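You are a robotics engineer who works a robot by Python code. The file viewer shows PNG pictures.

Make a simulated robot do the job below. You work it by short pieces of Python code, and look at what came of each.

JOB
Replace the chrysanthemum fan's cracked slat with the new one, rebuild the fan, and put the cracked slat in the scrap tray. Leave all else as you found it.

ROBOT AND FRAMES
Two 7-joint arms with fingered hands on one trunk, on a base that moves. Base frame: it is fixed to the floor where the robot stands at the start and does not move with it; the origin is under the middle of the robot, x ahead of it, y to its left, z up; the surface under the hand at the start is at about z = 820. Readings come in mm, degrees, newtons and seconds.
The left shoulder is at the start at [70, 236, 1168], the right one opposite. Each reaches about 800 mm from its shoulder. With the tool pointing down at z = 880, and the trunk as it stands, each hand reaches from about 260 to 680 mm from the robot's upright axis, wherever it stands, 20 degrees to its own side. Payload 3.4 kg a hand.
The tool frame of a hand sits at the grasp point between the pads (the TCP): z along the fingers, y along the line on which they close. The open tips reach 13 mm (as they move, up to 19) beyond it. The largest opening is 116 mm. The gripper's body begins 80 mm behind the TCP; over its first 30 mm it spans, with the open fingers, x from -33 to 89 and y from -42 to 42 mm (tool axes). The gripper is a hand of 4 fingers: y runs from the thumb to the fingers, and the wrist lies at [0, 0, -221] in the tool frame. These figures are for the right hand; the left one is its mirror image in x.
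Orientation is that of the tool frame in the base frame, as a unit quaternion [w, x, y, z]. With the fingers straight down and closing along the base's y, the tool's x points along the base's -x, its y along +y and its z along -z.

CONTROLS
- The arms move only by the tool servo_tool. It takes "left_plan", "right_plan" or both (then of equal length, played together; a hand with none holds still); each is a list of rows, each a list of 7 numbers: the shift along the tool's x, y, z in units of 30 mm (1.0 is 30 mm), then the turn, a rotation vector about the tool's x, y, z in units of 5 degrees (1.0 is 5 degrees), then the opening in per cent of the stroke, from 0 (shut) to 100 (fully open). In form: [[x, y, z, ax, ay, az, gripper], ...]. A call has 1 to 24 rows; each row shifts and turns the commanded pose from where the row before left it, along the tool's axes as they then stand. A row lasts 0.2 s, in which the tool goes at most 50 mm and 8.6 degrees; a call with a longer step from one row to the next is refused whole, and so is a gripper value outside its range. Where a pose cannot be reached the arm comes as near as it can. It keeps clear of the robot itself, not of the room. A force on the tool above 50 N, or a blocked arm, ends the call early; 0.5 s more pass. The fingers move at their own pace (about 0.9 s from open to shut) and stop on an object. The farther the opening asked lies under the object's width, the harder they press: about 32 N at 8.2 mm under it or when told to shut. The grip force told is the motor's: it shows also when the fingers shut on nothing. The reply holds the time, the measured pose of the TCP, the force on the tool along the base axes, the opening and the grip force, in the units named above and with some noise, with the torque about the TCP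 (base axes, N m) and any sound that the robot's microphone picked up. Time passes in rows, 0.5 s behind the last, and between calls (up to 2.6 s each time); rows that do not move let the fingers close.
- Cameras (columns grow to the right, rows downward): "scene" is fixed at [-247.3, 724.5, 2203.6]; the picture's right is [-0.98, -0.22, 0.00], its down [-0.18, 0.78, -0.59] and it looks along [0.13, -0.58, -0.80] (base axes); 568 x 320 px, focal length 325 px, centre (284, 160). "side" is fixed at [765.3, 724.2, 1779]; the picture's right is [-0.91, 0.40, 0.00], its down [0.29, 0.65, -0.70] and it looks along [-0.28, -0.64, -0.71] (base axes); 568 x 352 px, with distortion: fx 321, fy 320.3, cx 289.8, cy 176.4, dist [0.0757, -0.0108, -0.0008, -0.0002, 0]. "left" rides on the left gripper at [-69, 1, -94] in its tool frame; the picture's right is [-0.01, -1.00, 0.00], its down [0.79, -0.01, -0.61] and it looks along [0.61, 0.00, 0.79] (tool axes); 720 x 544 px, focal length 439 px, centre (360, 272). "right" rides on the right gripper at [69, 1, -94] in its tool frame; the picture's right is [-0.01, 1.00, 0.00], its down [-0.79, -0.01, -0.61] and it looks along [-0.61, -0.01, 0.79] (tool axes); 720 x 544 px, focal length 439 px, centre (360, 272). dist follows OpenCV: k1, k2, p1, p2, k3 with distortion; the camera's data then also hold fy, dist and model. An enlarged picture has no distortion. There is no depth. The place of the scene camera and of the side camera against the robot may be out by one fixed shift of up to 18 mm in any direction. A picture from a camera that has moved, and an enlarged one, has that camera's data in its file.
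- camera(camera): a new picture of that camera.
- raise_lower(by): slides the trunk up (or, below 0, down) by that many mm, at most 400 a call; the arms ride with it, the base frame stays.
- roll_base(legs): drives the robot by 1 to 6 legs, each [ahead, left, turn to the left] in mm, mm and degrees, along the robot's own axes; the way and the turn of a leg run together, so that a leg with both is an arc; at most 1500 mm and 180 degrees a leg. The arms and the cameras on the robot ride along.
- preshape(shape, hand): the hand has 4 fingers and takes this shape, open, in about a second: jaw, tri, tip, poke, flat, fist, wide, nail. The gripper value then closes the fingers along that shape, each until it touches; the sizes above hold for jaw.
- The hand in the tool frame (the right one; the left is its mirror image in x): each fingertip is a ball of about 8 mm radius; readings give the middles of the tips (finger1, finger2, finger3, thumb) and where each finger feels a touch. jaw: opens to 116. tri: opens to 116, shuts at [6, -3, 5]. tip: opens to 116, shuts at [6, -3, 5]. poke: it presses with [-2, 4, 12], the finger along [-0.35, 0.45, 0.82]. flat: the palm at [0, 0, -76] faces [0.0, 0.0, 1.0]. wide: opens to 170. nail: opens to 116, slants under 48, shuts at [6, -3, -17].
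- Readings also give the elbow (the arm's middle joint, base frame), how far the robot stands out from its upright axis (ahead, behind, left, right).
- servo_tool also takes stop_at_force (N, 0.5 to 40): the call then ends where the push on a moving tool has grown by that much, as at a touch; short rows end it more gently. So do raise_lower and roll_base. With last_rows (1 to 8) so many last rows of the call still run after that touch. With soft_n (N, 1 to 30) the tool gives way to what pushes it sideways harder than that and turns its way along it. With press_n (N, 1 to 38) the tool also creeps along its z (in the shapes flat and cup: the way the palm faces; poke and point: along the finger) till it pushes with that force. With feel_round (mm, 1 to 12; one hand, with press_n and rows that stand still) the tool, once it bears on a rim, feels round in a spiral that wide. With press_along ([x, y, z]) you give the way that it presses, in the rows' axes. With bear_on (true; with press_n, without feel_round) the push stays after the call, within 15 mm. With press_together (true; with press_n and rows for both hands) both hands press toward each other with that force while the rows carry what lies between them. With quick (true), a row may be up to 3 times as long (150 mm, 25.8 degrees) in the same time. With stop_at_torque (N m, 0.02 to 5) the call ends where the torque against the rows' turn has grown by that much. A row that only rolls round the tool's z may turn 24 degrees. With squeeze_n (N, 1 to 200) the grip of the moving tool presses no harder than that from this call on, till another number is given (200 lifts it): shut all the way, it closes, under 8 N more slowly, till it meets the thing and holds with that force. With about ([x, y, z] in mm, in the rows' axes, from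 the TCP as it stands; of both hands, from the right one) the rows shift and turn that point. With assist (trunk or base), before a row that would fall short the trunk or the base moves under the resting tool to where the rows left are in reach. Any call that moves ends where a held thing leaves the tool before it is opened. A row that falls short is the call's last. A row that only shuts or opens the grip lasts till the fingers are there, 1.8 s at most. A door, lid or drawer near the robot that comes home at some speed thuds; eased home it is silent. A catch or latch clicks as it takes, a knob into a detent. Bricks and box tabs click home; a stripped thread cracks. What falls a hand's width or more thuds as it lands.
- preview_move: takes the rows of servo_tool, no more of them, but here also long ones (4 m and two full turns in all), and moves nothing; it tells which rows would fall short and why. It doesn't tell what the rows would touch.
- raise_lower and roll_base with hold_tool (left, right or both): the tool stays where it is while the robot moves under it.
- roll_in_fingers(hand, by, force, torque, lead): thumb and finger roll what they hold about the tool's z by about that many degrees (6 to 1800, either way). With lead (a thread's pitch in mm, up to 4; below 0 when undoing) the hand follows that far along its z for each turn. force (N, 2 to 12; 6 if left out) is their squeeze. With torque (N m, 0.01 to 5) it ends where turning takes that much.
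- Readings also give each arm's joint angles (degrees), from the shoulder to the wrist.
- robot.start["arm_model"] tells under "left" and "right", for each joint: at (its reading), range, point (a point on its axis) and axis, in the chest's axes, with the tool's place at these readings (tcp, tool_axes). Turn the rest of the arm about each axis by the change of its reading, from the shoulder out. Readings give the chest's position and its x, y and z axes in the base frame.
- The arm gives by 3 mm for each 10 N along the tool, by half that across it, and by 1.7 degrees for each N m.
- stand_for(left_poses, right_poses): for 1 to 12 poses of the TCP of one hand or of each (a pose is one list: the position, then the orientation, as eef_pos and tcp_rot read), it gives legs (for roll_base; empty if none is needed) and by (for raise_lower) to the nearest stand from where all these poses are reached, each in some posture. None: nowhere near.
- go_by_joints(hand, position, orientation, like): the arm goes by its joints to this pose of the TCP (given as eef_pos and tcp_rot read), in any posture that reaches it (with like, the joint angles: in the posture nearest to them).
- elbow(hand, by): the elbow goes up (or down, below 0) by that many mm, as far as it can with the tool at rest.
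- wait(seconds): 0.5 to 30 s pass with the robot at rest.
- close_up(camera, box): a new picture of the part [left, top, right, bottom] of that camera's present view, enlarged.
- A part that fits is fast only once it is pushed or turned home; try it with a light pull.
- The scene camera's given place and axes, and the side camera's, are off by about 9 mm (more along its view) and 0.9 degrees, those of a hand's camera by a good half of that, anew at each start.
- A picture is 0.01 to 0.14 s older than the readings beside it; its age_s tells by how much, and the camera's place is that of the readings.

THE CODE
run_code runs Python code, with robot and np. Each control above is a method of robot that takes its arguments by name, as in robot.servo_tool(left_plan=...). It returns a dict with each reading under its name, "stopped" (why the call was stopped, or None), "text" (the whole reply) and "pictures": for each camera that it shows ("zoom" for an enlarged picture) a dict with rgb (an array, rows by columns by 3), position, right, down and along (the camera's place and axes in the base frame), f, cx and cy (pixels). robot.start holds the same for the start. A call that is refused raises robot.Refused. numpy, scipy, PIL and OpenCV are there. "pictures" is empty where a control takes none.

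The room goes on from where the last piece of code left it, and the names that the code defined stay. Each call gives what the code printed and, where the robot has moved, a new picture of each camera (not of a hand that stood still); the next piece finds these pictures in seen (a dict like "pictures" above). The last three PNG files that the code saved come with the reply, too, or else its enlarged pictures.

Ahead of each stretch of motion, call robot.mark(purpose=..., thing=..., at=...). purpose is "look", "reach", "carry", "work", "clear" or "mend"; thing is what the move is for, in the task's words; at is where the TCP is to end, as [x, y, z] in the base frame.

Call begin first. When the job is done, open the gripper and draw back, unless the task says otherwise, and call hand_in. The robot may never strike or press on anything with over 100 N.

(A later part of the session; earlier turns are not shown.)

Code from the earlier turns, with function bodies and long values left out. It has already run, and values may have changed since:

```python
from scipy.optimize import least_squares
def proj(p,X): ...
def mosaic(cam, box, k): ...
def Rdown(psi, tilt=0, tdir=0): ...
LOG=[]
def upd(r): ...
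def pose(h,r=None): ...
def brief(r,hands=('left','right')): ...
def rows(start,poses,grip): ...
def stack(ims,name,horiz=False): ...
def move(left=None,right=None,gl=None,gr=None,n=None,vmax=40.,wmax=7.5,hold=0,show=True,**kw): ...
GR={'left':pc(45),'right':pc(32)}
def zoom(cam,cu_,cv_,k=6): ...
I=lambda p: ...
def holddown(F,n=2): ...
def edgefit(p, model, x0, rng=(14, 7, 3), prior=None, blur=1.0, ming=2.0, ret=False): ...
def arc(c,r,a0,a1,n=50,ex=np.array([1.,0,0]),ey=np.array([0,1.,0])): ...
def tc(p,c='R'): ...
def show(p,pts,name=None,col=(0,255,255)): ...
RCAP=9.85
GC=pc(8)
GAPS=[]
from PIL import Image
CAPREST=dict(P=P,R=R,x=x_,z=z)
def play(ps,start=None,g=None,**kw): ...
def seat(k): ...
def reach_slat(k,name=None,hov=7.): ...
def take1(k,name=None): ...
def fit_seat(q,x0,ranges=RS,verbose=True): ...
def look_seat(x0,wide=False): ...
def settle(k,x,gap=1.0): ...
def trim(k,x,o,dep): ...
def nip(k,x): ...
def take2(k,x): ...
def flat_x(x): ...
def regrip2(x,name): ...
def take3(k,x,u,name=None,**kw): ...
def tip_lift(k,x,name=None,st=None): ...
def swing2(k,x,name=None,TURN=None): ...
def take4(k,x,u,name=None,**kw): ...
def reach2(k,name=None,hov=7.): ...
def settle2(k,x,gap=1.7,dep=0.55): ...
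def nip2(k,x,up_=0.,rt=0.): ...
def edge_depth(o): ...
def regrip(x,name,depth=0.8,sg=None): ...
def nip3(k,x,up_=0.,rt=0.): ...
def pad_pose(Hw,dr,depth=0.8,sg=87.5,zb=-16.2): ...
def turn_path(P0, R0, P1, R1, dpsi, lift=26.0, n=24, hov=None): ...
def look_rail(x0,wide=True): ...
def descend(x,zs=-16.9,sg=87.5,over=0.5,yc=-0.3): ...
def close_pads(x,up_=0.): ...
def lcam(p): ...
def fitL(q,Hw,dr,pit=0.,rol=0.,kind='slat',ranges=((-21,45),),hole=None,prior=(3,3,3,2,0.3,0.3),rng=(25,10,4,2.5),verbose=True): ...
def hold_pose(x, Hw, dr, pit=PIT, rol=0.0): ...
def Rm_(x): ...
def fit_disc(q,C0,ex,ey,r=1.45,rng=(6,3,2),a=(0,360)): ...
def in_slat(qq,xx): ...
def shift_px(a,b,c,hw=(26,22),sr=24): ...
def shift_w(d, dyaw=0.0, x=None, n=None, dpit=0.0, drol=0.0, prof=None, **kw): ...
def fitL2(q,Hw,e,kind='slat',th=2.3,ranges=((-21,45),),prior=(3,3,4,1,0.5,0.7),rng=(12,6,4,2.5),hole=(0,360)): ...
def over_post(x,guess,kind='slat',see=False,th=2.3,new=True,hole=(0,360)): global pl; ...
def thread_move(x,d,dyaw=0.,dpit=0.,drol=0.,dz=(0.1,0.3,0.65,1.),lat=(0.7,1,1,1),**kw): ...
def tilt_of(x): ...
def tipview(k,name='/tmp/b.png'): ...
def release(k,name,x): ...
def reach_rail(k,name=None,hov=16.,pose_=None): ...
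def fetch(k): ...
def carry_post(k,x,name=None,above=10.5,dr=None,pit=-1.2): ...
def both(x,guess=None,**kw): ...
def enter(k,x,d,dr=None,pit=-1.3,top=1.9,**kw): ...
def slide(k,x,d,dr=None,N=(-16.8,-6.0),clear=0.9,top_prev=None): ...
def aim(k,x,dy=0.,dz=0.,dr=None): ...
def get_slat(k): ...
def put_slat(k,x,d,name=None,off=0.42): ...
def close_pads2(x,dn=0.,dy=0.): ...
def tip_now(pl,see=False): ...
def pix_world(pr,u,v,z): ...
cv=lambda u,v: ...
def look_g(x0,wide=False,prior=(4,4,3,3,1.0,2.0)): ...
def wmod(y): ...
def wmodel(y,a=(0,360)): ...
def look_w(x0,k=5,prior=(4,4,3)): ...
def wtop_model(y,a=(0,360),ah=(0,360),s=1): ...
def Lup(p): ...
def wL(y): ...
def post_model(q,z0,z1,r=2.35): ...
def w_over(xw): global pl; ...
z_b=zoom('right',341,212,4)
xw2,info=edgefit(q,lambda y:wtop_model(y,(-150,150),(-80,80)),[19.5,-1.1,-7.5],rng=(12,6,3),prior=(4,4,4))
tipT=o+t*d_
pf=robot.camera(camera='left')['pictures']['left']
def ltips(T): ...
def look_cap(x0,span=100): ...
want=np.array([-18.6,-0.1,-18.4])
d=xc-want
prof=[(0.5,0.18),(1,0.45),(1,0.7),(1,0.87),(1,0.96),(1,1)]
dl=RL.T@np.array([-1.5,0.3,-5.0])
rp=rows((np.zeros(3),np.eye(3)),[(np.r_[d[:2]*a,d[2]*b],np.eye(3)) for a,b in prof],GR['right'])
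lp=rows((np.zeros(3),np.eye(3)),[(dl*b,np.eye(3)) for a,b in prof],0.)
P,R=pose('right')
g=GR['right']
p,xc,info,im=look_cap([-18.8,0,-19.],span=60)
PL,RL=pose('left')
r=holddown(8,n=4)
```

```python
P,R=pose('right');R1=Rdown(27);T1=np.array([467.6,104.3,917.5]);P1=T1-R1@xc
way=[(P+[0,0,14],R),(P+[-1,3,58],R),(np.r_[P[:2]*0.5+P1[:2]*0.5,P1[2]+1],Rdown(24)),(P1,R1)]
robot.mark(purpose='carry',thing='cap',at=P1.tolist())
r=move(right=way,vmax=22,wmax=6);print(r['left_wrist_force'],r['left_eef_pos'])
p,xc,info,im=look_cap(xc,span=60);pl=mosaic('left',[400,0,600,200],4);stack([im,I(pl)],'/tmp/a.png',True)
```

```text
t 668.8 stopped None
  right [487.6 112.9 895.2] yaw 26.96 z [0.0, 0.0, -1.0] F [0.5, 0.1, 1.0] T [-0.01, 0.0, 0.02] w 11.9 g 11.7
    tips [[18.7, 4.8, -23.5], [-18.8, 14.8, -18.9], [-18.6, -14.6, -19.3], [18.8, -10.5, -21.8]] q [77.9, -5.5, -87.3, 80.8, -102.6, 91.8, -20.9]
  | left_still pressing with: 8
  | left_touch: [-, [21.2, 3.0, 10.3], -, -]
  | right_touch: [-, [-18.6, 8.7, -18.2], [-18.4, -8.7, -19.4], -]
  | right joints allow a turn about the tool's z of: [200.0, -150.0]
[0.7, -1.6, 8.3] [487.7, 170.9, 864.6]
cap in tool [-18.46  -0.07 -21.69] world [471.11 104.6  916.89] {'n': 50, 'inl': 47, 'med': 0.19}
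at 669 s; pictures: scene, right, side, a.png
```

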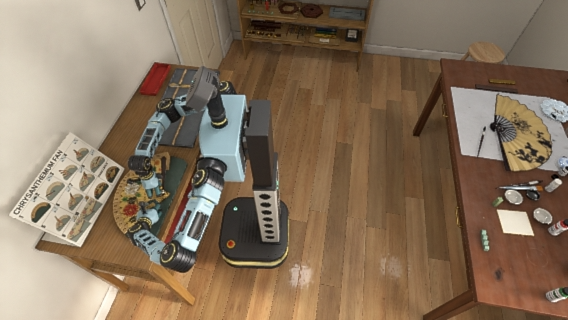

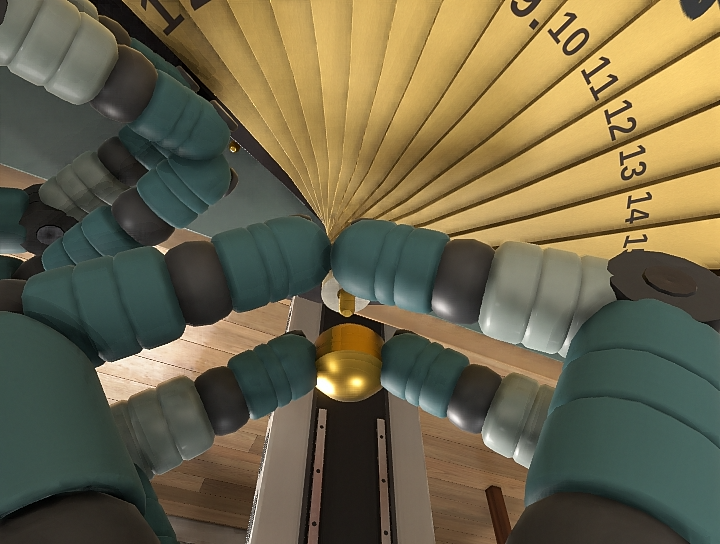

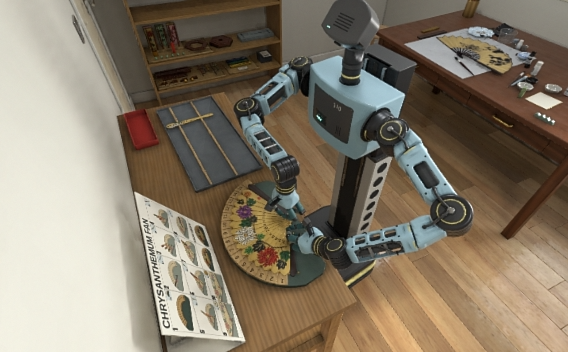

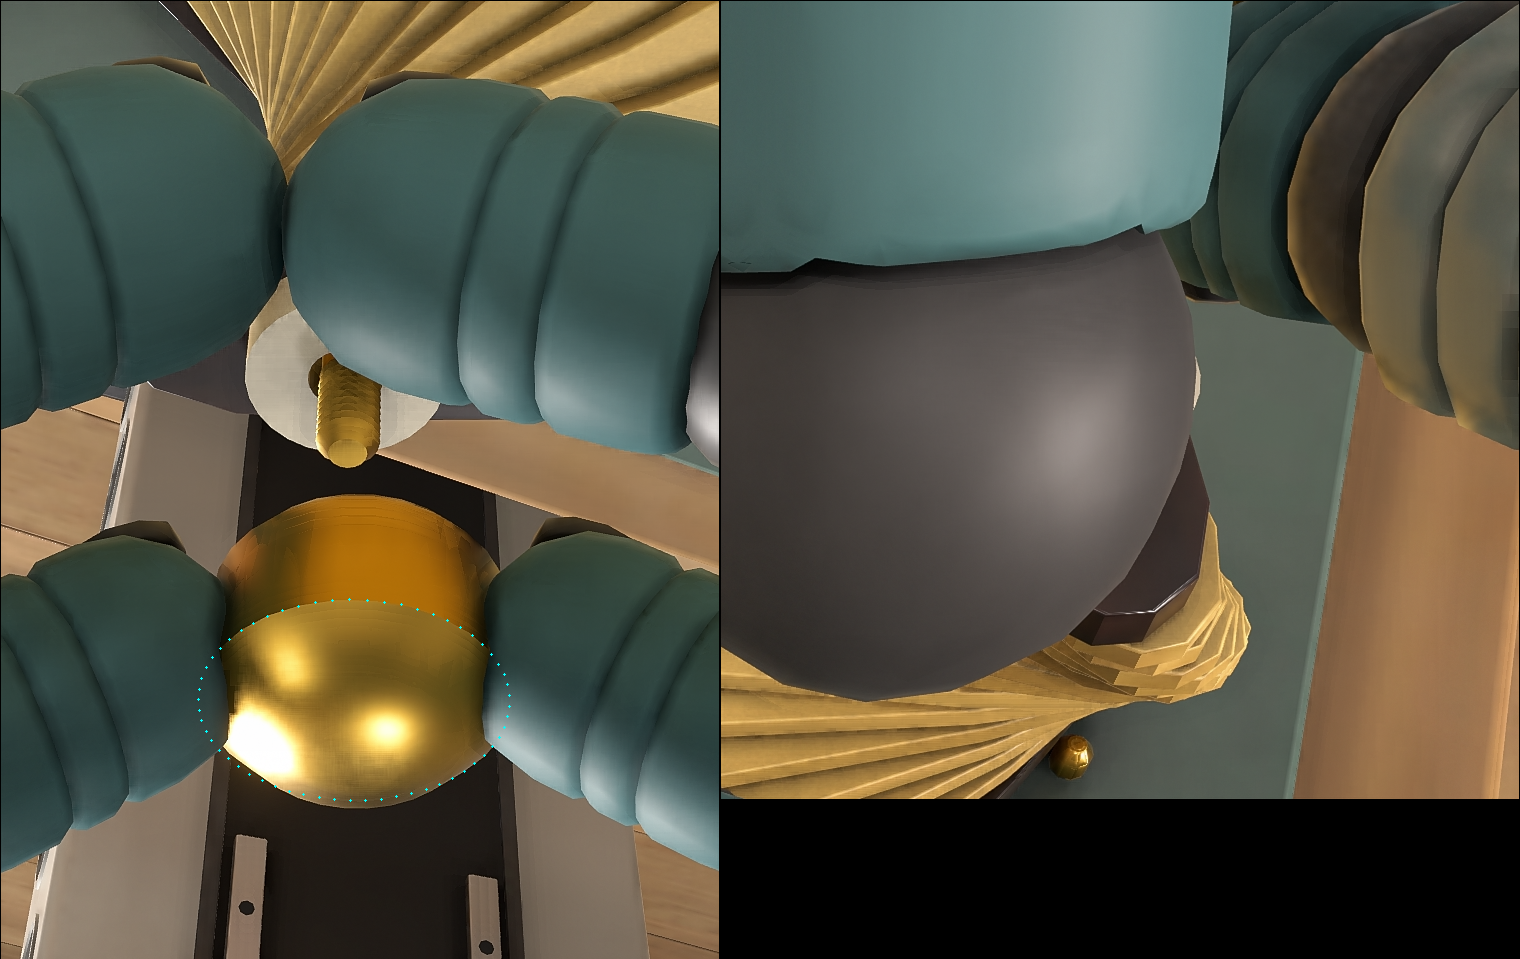

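```python
P,R=pose('right')
z6=zoom('right',346,298,6);q6=tc(z6)
W0=R.T@(np.array([467.6,104.3,880.1])-P);print('guess',W0)
def wpart(y):
    A=arc(y,8.,-150,-40,40);B=arc(y,8.,112,160,18);return np.vstack([A[0],B[0]]),np.vstack([A[1],B[1]])
best=None
for dx in (-3,-1.5,0,1.5,3):
  for dy in (-1,0,1):
    w_,info=edgefit(q6,wpart,W0+[dx,dy,0],rng=(20,8,3),prior=(5,5,5))
    if best is None or (info['inl'],-info['med'])>(best[1]['inl'],-best[1]['med']): best=(w_,info)
Wc,info=best;print('washer in tool',Wc,P+R@Wc,info)
Tc,info,pts=fit_disc(q6,Wc-[0,-0.4,9.94],np.array([1.,0,0]),np.array([0,1.,0]),rng=(14,6,3,2));print('tip',Tc,info)
im=show(q6,[wpart(Wc)[0],pts]);im.resize((1440,1088)).save('/tmp/a.png')
```

```text
guess [-21.73  -1.4   15.1 ]
washer in tool [-20.65  -1.23  12.42] [468.64 104.63 882.78] {'n': 57, 'inl': 55, 'med': 0.21}
tip [-19.35  -0.9    2.48] {'n': 36, 'inl': 34, 'med': 0.31}
at 669 s; pictures: a.png
```

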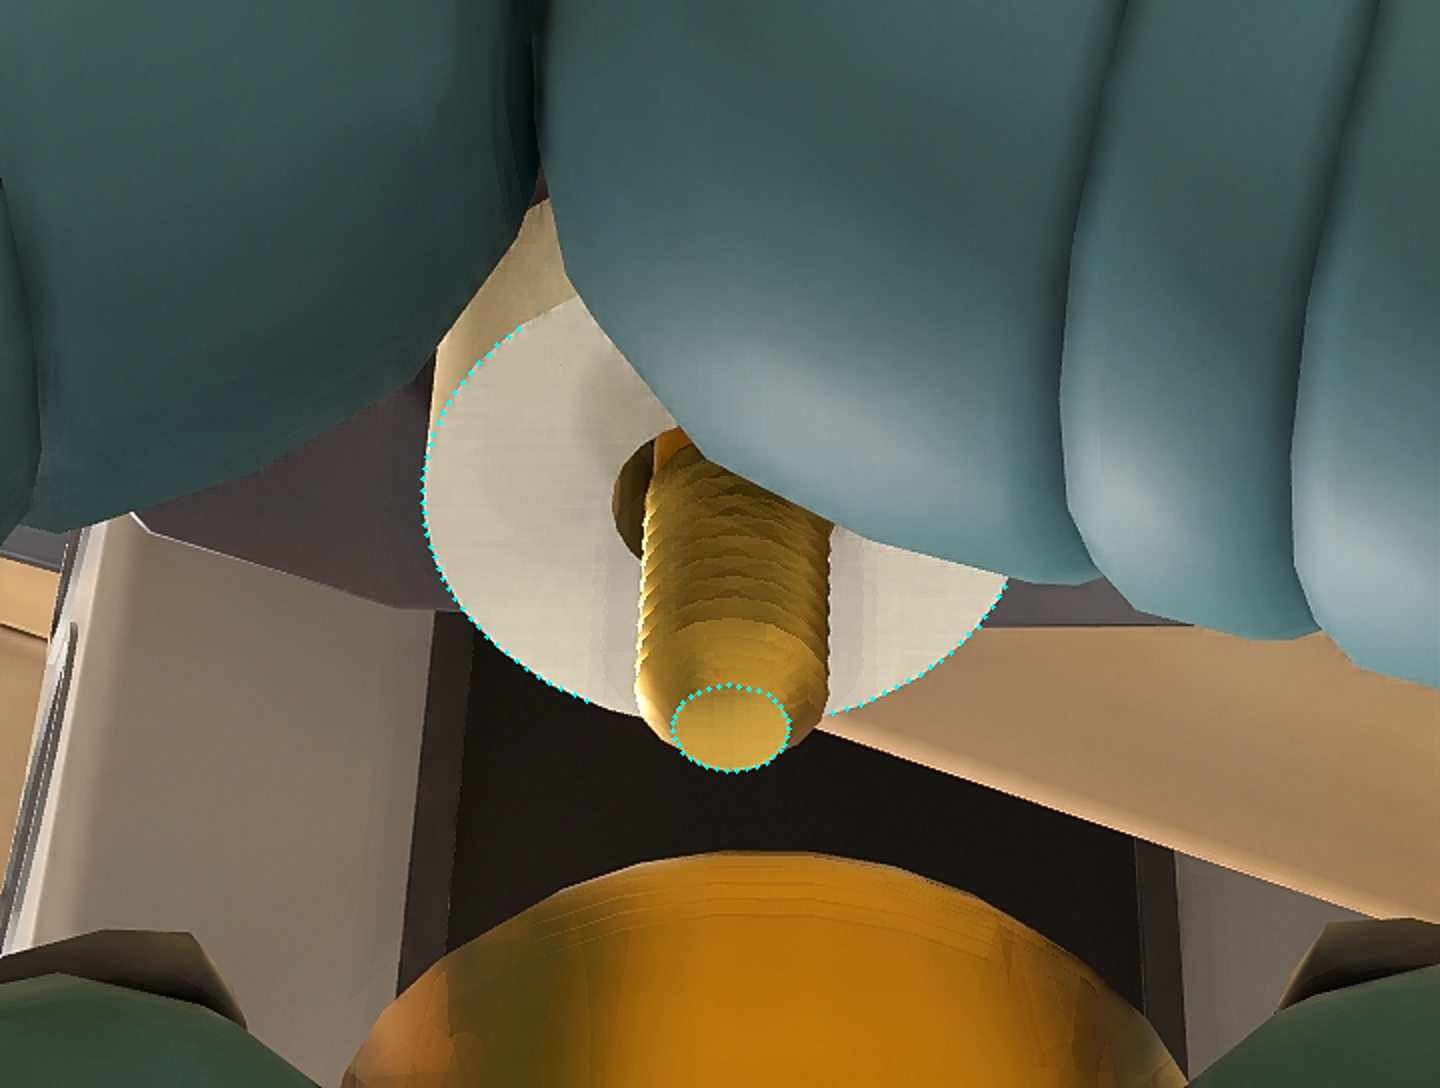

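```python
obs=[]
# now
obs.append((q6,Wc,proj(q6,Tc[None])[0],R))
# right camera at the washer's release
qb=tc(z_b);Rb=pose('right',[l for l in LOG if abs(l['t']-658.6)<0.06][0])[1]
Tb,info,_=fit_disc(qb,tipT,np.array([1.,0,0]),np.array([0,1.,0]),rng=(8,4,2));print(Tb,info)
obs.append((qb,xw2,proj(qb,Tb[None])[0],Rb))
# left camera, full frame
qf=Lup(pf);Wf,info=edgefit(qf,lambda y:(lambda a,b:(np.vstack([a[0],b[0]]),np.vstack([a[1],b[1]])))(arc(y,8.,-60,215,60),arc(np.array(y)-[0,0,5.5],8.,15,165,30)),[467.7,98.4,878.6],rng=(4,2.5,2),prior=(3,3,3),blur=0.6);print('left washer',Wf,info)
obs.append((qf,Wf,proj(qf,np.array([[467.75,98.5,888.23]]))[0],np.eye(3)))
def res_(v,which=(0,1,2)):
    out=[]
    for i in which:
        q,W_,uv_,R_=obs[i];X=W_+R_.T@v;dist=np.linalg.norm(X-q['position']);out+=list((proj(q,X[None])[0]-uv_)*dist/q['f'])
    return np.array(out)
for wh in [(0,1,2),(0,1),(0,2),(1,2)]:
    so=least_squares(lambda v:res_(v,wh),[0,0,9.5]);print(wh,so.x,so.fun.round(2),'tip in tool',Wc+R.T@so.x)
# cap height / tilt in the hand
qc=tc(p)
for hh in (12.,12.8):
    b_,info=edgefit(qc,lambda y:arc([y[0],y[1],xc[2]+hh],RCAP,-55,55,30),xc[:2],rng=(10,5,3),prior=(3,3));print('cap bottom if height',hh,b_,info)
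qc0=tc(CAPREST['z']);x0_=CAPREST['x']
b_,info=edgefit(qc0,lambda y:arc([x0_[0],x0_[1],y[0]],RCAP,-55,55,30),[x0_[2]+12.5],rng=(10,5,3),prior=(3,));print('height at rest',b_-x0_[2],info)
show(qf,[arc(Wf,8,0,360,24)[0],np.array([[467.75,98.5,888.23]])]).crop((430,60,520,150)).resize((720,720),Image.LANCZOS).save('/tmp/a.png')
```

```text
[ 20.04  -0.67 -18.07] {'n': 36, 'inl': 34, 'med': 0.42}
left washer [467.89 102.25 881.96] {'n': 90, 'inl': 82, 'med': 0.29}
(0, 1, 2) [-0.04 -0.52  8.98] [ 0.18  0.49  0.02 -0.27 -0.12  0.17] tip in tool [-20.92  -0.78   3.45]
(0, 1) [-0.57 -0.82  8.01] [ 0.24  0.26 -0.14 -0.33] tip in tool [-21.53  -0.75   4.41]
(0, 2) [ 0.05 -0.42  8.98] [ 0.12  0.39 -0.24  0.22] tip in tool [-20.79  -0.83   3.45]
(1, 2) [-0.13 -0.61  9.15] [ 0.01 -0.07  0.05 -0.03] tip in tool [-21.04  -0.74   3.28]
cap bottom if height 12.0 [-18.39   0.59] {'n': 18, 'inl': 9, 'med': 1.56}
cap bottom if height 12.8 [-18.91   0.24] {'n': 17, 'inl': 5, 'med': 1.59}
height at rest [12.18] {'n': 8, 'inl': 1, 'med': 2.02}
at 669 s; pictures: a.png
```

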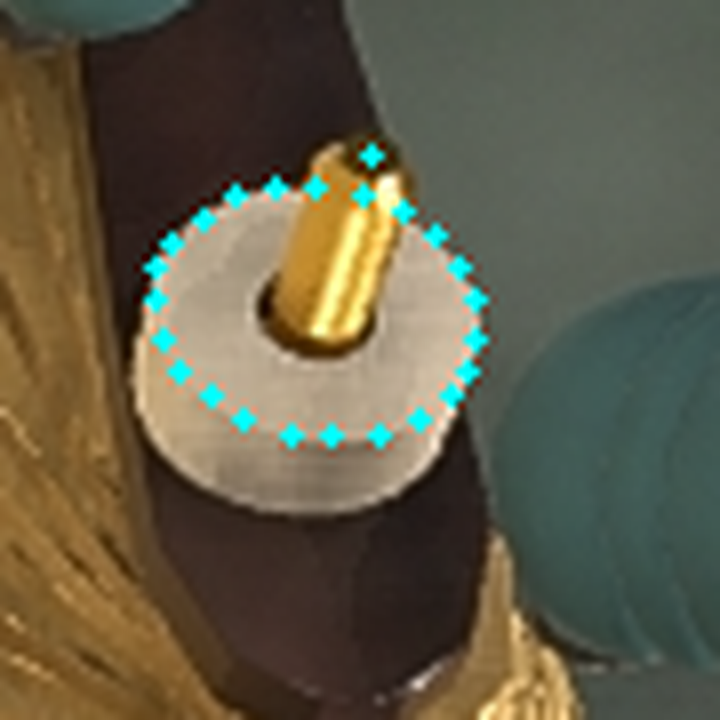

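```python
P,R=pose('right');TW=np.array([-20.4,-0.9,3.4])-Wc;d=np.array([-2.0,-0.85,8.5])
robot.mark(purpose='carry',thing='cap onto the post',at=(P+R@d).tolist())
prof=[(0.55,0.25),(1,0.6),(1,0.88),(1,1)]
r=play([(np.r_[d[:2]*a,d[2]*b],np.eye(3)) for a,b in prof]);brief(r,('right',))
def cap_post(W0,arcs=((-125,-20),(50,125)),c0=None):
    z6=zoom('right',346,322,5);q6=tc(z6);P,R=pose('right')
    def wp(y):
        A=[arc(y,8.,a,b,int((b-a)/3)) for a,b in arcs];return np.vstack([a[0] for a in A]),np.vstack([a[1] for a in A])
    best=None
    for dx in (-1.5,0,1.5):
      for dy in (-1,0,1):
        w_,info=edgefit(q6,wp,W0+[dx,dy,0],rng=(14,7,3),prior=(5,5,5))
        if best is None or (info['inl'],-info['med'])>(best[1]['inl'],-best[1]['med']): best=(w_,info)
    W_,info=best;print('washer in tool',W_,P+R@W_,info,'tip',W_+TW)
    return z6,W_,show(q6,[wp(W_)[0],arc(W_+TW,1.45,0,360,16)[0]])
z6,Wc2,im=cap_post(Wc-d);p,xc,info,im2=look_cap(xc,span=60);stack([im.resize((1270,960)),im2],'/tmp/a.png',True)
```

```text
t 670.0 stopped None
  right [484.1 113.5 886.5] yaw 26.96 z [0.0, -0.002, -1.0] F [0.1, 0.2, -0.5] T [0.03, 0.0, -0.03] w 11.9 g 11.8
    tips [[18.7, 4.8, -23.5], [-18.8, 14.8, -18.9], [-18.6, -14.6, -19.3], [18.8, -10.5, -21.8]] q [77.2, -5.7, -88.1, 80.9, -103.1, 91.0, -20.5]
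  | left_still pressing with: 8
  | left_touch: [-, [20.5, 2.9, 9.7], -, -]
  | right_touch: [-, [-18.7, 9.3, -19.0], [-18.9, -9.3, -18.5], -]
  | right joints allow a turn about the tool's z of: [210.0, -150.0]
washer in tool [-18.18   0.7    4.71] [468.21 104.63 881.8 ] {'n': 59, 'inl': 47, 'med': 0.26} tip [-17.94   1.03  -4.31]
cap in tool [-18.44  -0.07 -21.72] world [467.62 105.25 908.23] {'n': 50, 'inl': 47, 'med': 0.16}
at 670 s; pictures: scene, right, side, a.png
```

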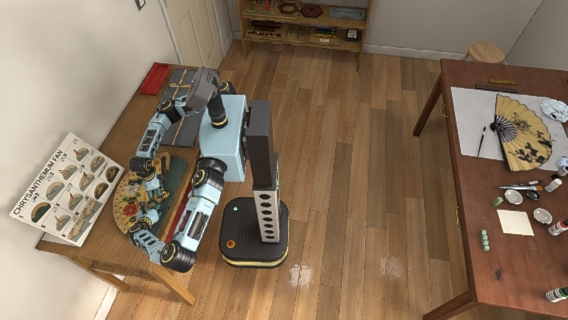

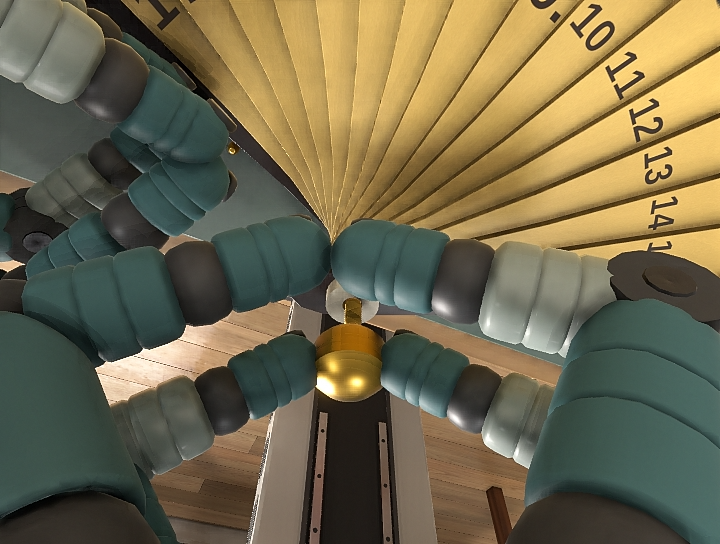

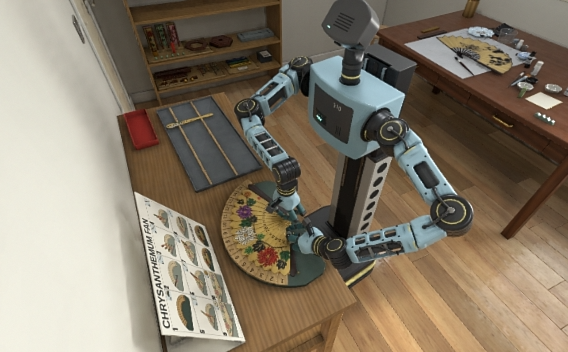

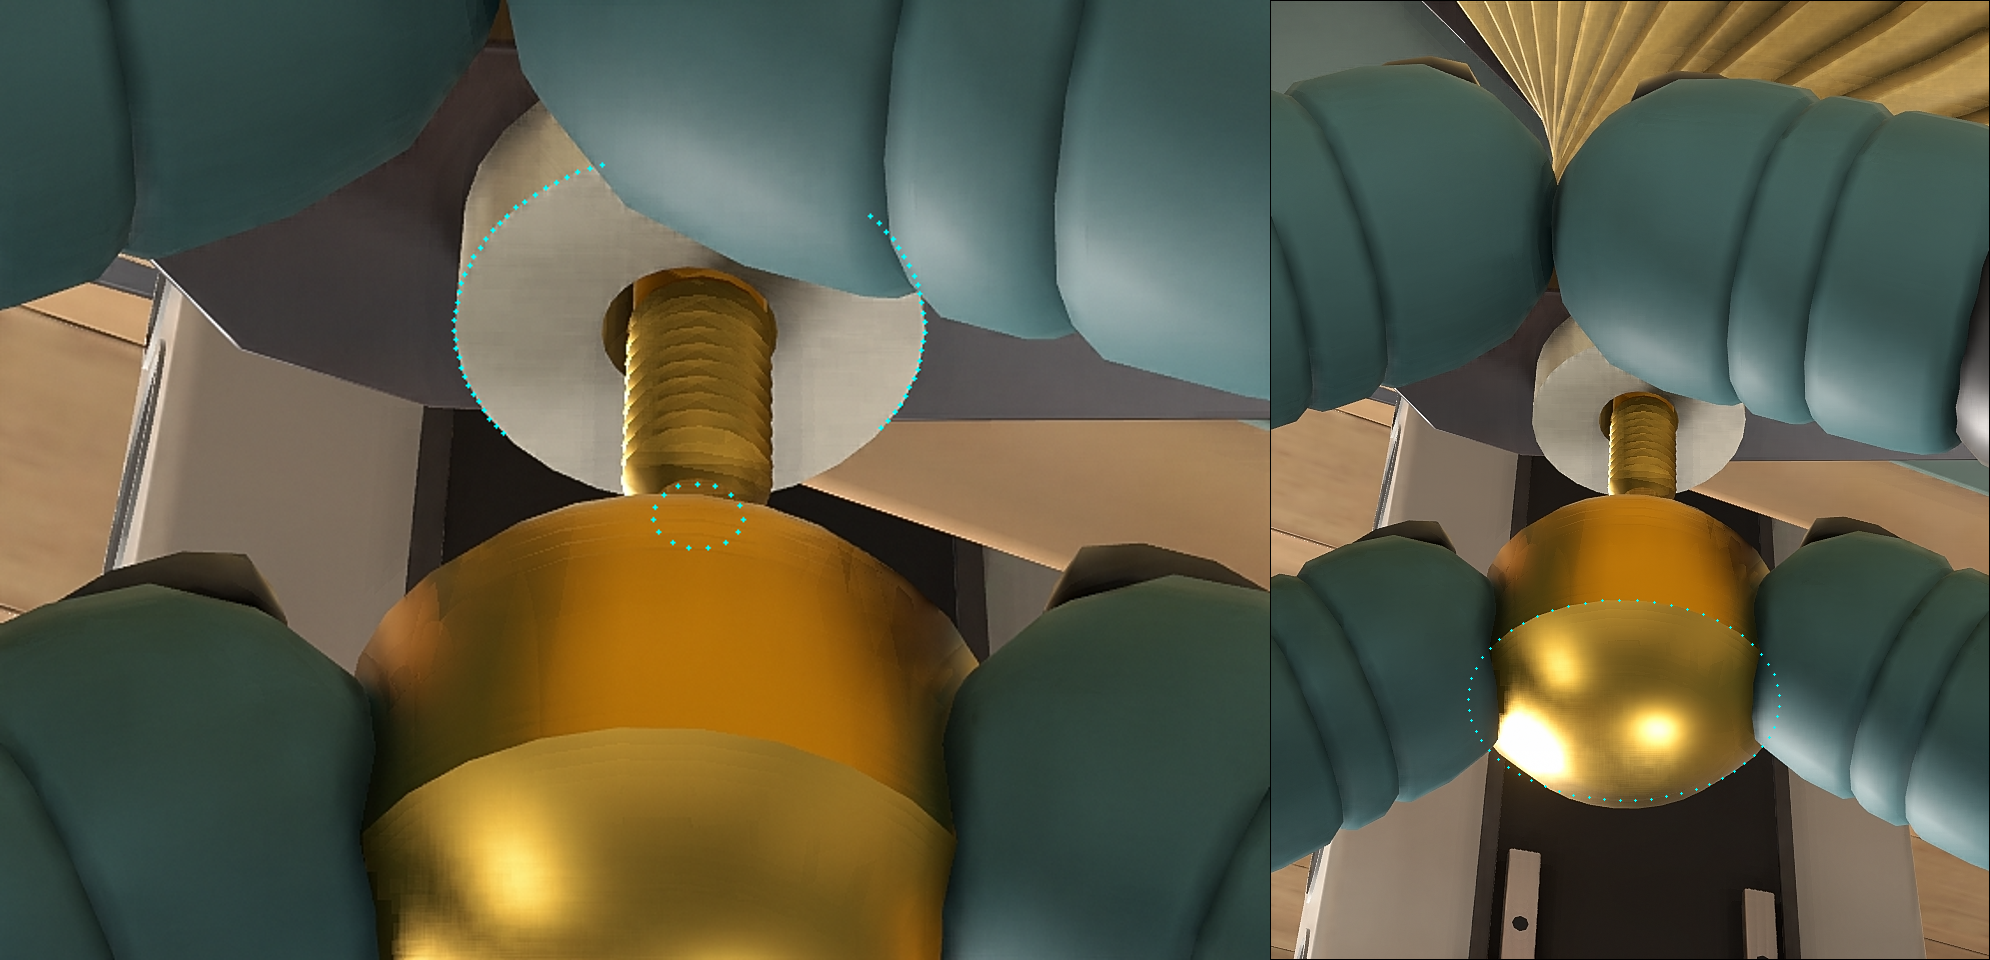

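```python
P,R=pose('right');d=np.array([0.35,0.9,3.6])
robot.mark(purpose='carry',thing='cap onto the post',at=(P+R@d).tolist())
prof=[(0.7,0.35),(1,0.75),(1,1)]
r=play([(np.r_[d[:2]*a,d[2]*b],np.eye(3)) for a,b in prof]);brief(r,('right',))
z6,Wc3,im=cap_post(Wc2-d,arcs=((-115,-15),(65,115)));im.resize((1270,960)).save('/tmp/a.png')
```

```text
t 670.8 stopped None
  right [485.3 112.3 885. ] yaw 26.96 z [0.0, -0.002, -1.0] F [-0.1, 0.3, -1.3] T [-0.07, -0.02, 0.0] w 11.9 g 12.2
    tips [[18.7, 4.8, -23.5], [-18.8, 14.8, -18.9], [-18.6, -14.6, -19.3], [18.8, -10.5, -21.8]] q [76.9, -5.6, -88.3, 80.6, -103.3, 90.7, -20.8]
  | left_still pressing with: 8
  | left_touch: [-, [21.1, 3.5, 9.7], -, -]
  | right_touch: [-, [-18.9, 8.3, -19.7], [-19.2, -9.0, -19.7], -]
  | right joints allow a turn about the tool's z of: [210.0, -150.0]
washer in tool [-19.19  -0.37   1.63] [468.03 103.93 883.38] {'n': 49, 'inl': 46, 'med': 0.28} tip [-18.94  -0.04  -7.4 ]
at 671 s; pictures: scene, right, side, a.png
```

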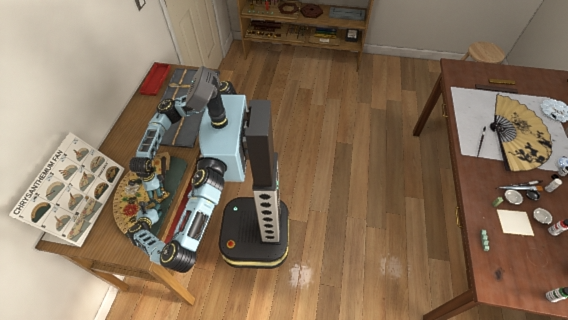

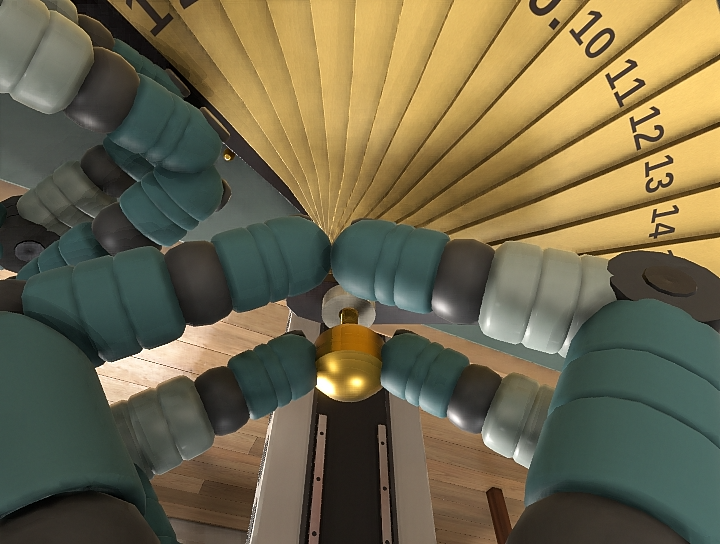

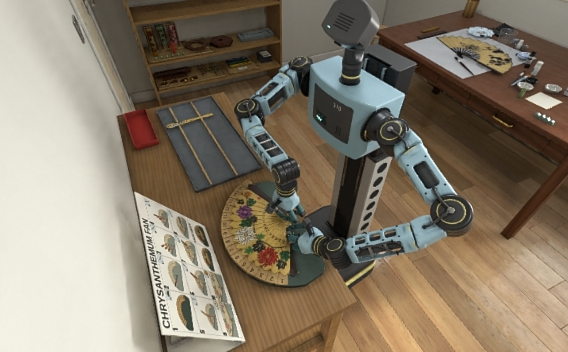

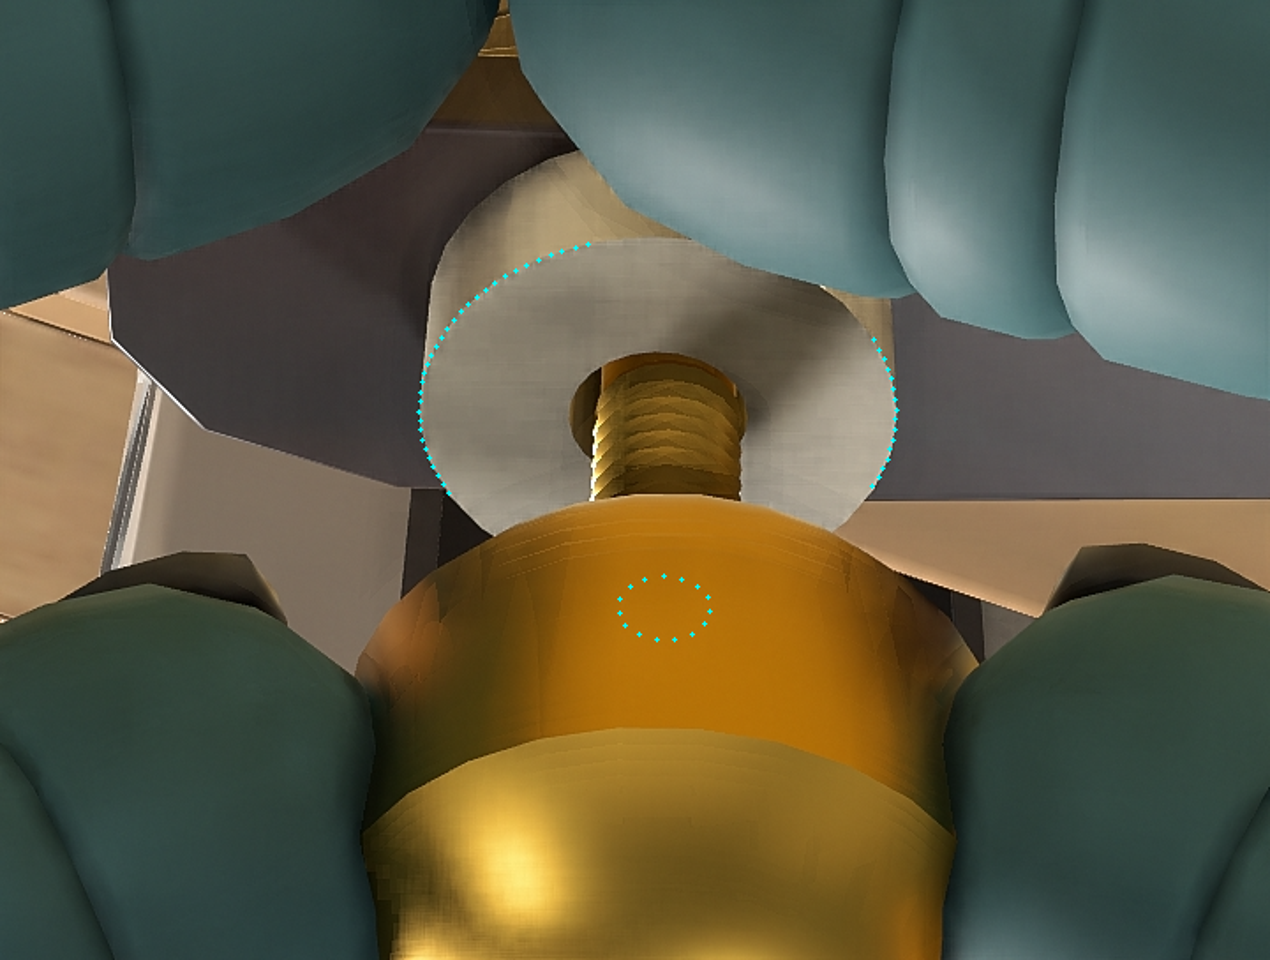

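```python
P,R=pose('right')
robot.mark(purpose='carry',thing='cap onto the post',at=(P-[0,0,8]).tolist())
st=[1.2,1.3,1.3,1.3,1.2,1.,0.8,0.7,0.6,0.6]
r=upd(robot.servo_tool(right_plan=[[(-0.3/30 if i==0 else 0),0,a/30,0,0,0,GC] for i,a in enumerate(st)],stop_at_force=2.5));brief(r,('right',))
P2,R2=pose('right');print('moved',R.T@(P2-P))
z6,Wc4,im=cap_post(Wc3-R.T@(P2-P),arcs=((-70,70),));p,xc,info,im2=look_cap(xc,span=60);stack([im.resize((1270,960)),im2],'/tmp/a.png',True)
```

```text
t 673.1 stopped None
  right [483.6 111.8 873.2] yaw 26.96 z [0.0, -0.002, -1.0] F [0.0, 0.3, 1.8] T [-0.07, 0.05, -0.02] w 7.4 g 0.1
    tips [[18.3, 11.5, -17.5], [-18.0, 13.6, -15.6], [-19.3, -13.2, -16.1], [19.2, -12.1, -17.6]] q [76.1, -5.5, -89.3, 80.4, -104.0, 89.6, -20.8]
  | left_still pressing with: 8
  | left_touch: [-, [20.9, 1.7, 10.3], -, -]
  | right_touch: [-, [-18.6, 9.3, -15.7], [-18.4, -9.8, -16.4], -]
  | right joints allow a turn about the tool's z of: [200.0, -150.0]
moved [-1.74 -0.35 11.8 ]
washer in tool [-18.32  -0.32  -8.87] [467.12 103.8  882.07] {'n': 46, 'inl': 44, 'med': 0.23} tip [-18.07   0.01 -17.89]
cap in tool [-18.26  -0.15 -23.39] world [467.25 103.7  896.6 ] {'n': 50, 'inl': 50, 'med': 0.21}
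at 673 s; pictures: scene, right, side, a.png
```

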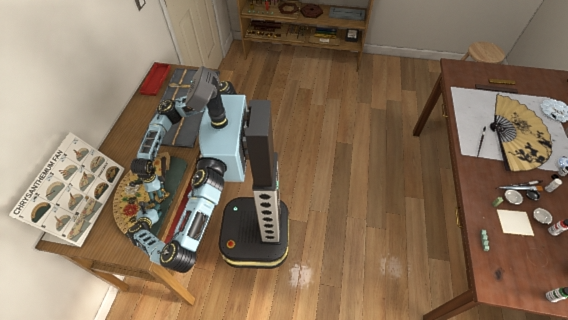

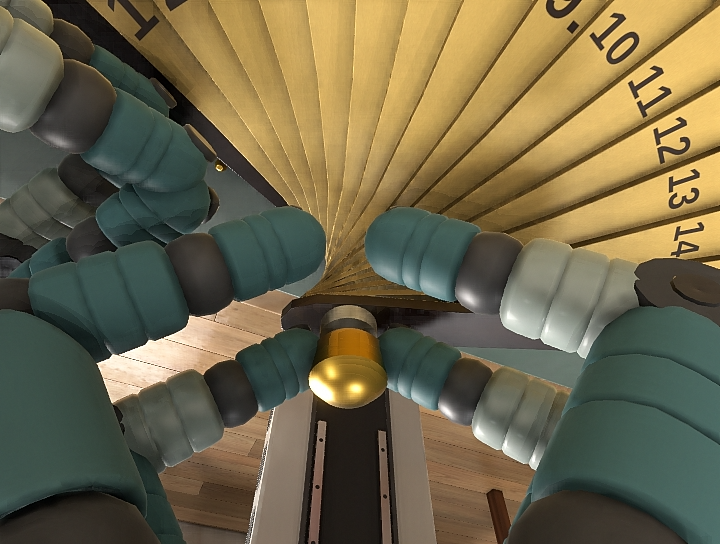

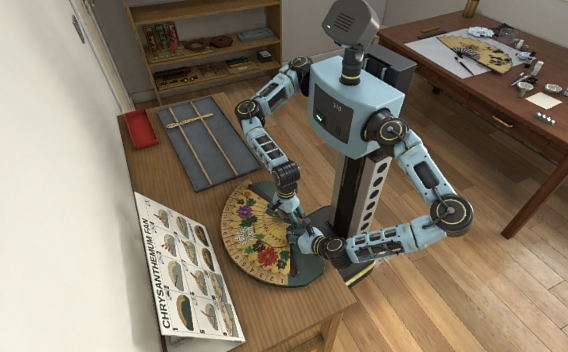

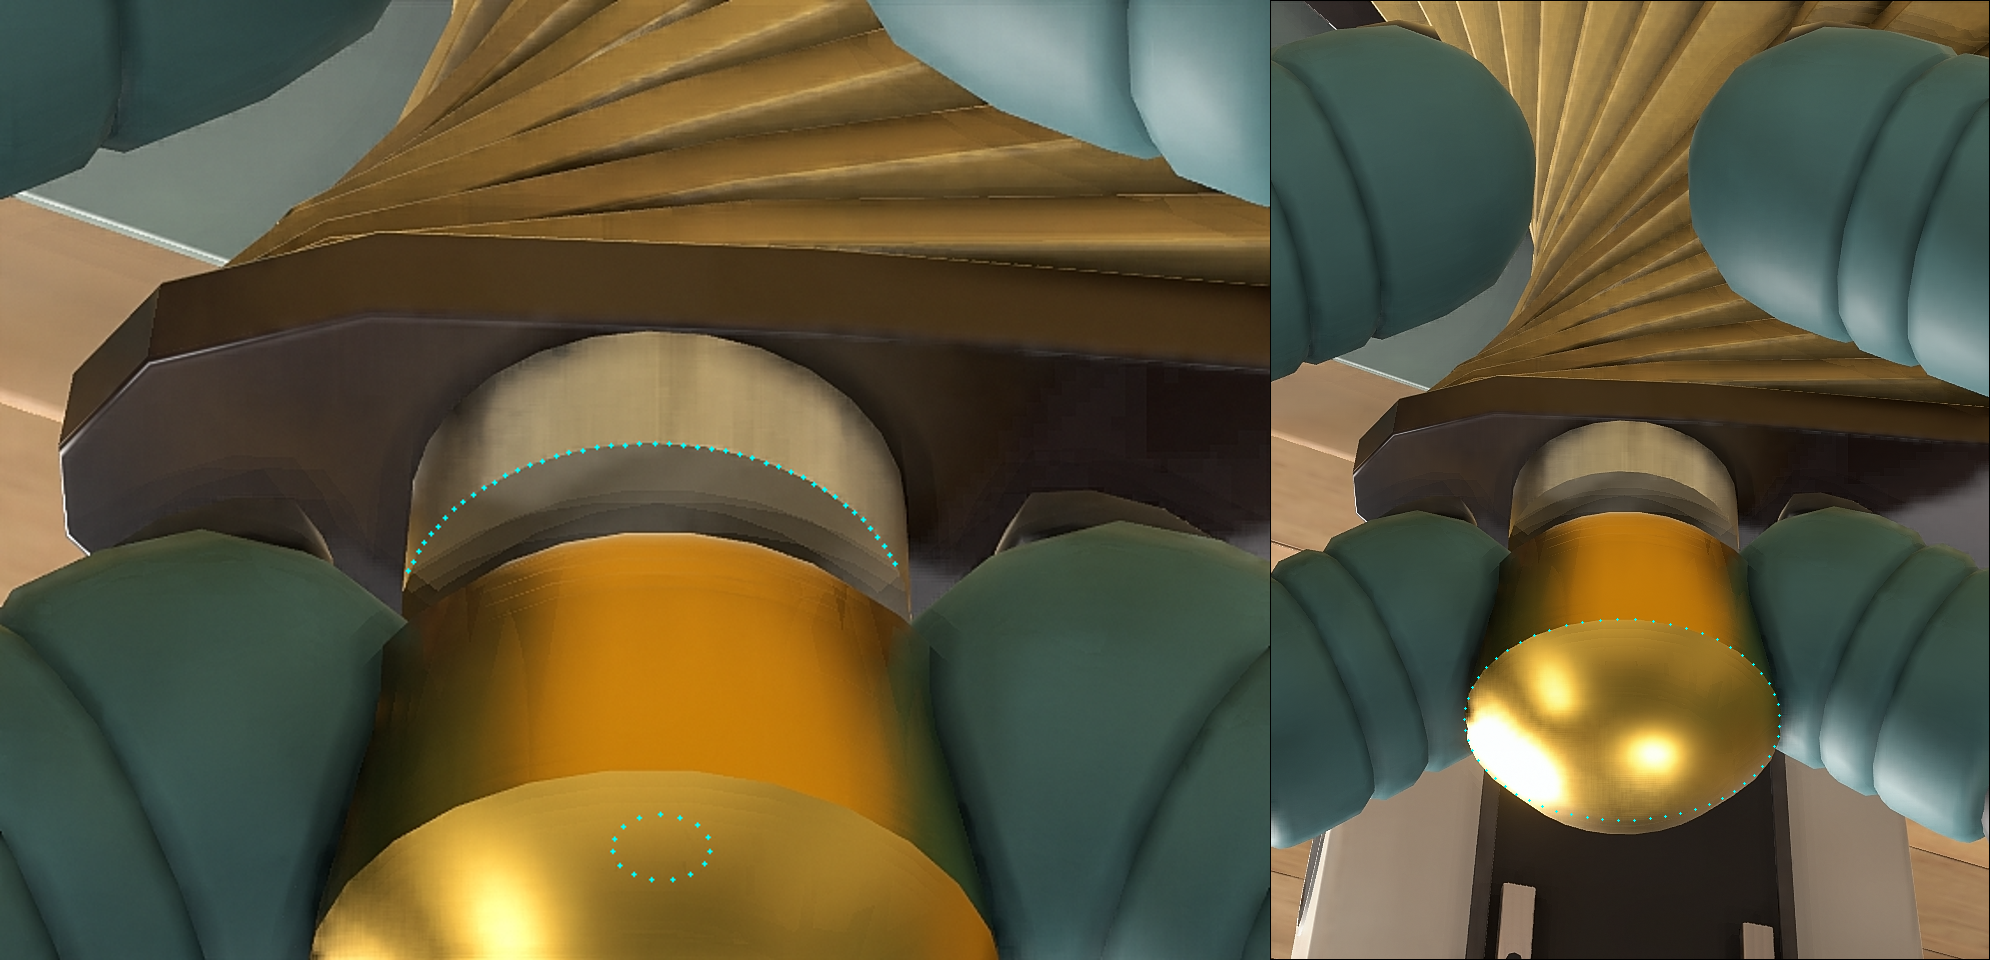

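```python
I(mosaic('scene',[5,125,130,250],6)).resize((1400,1400),Image.LANCZOS).save('/tmp/b.png')
stack([I(g[1]).resize((480,363)) for g in GAPS[::2]],'/tmp/a.png',True)
```

```text
at 673 s; pictures: b.png, a.png
```

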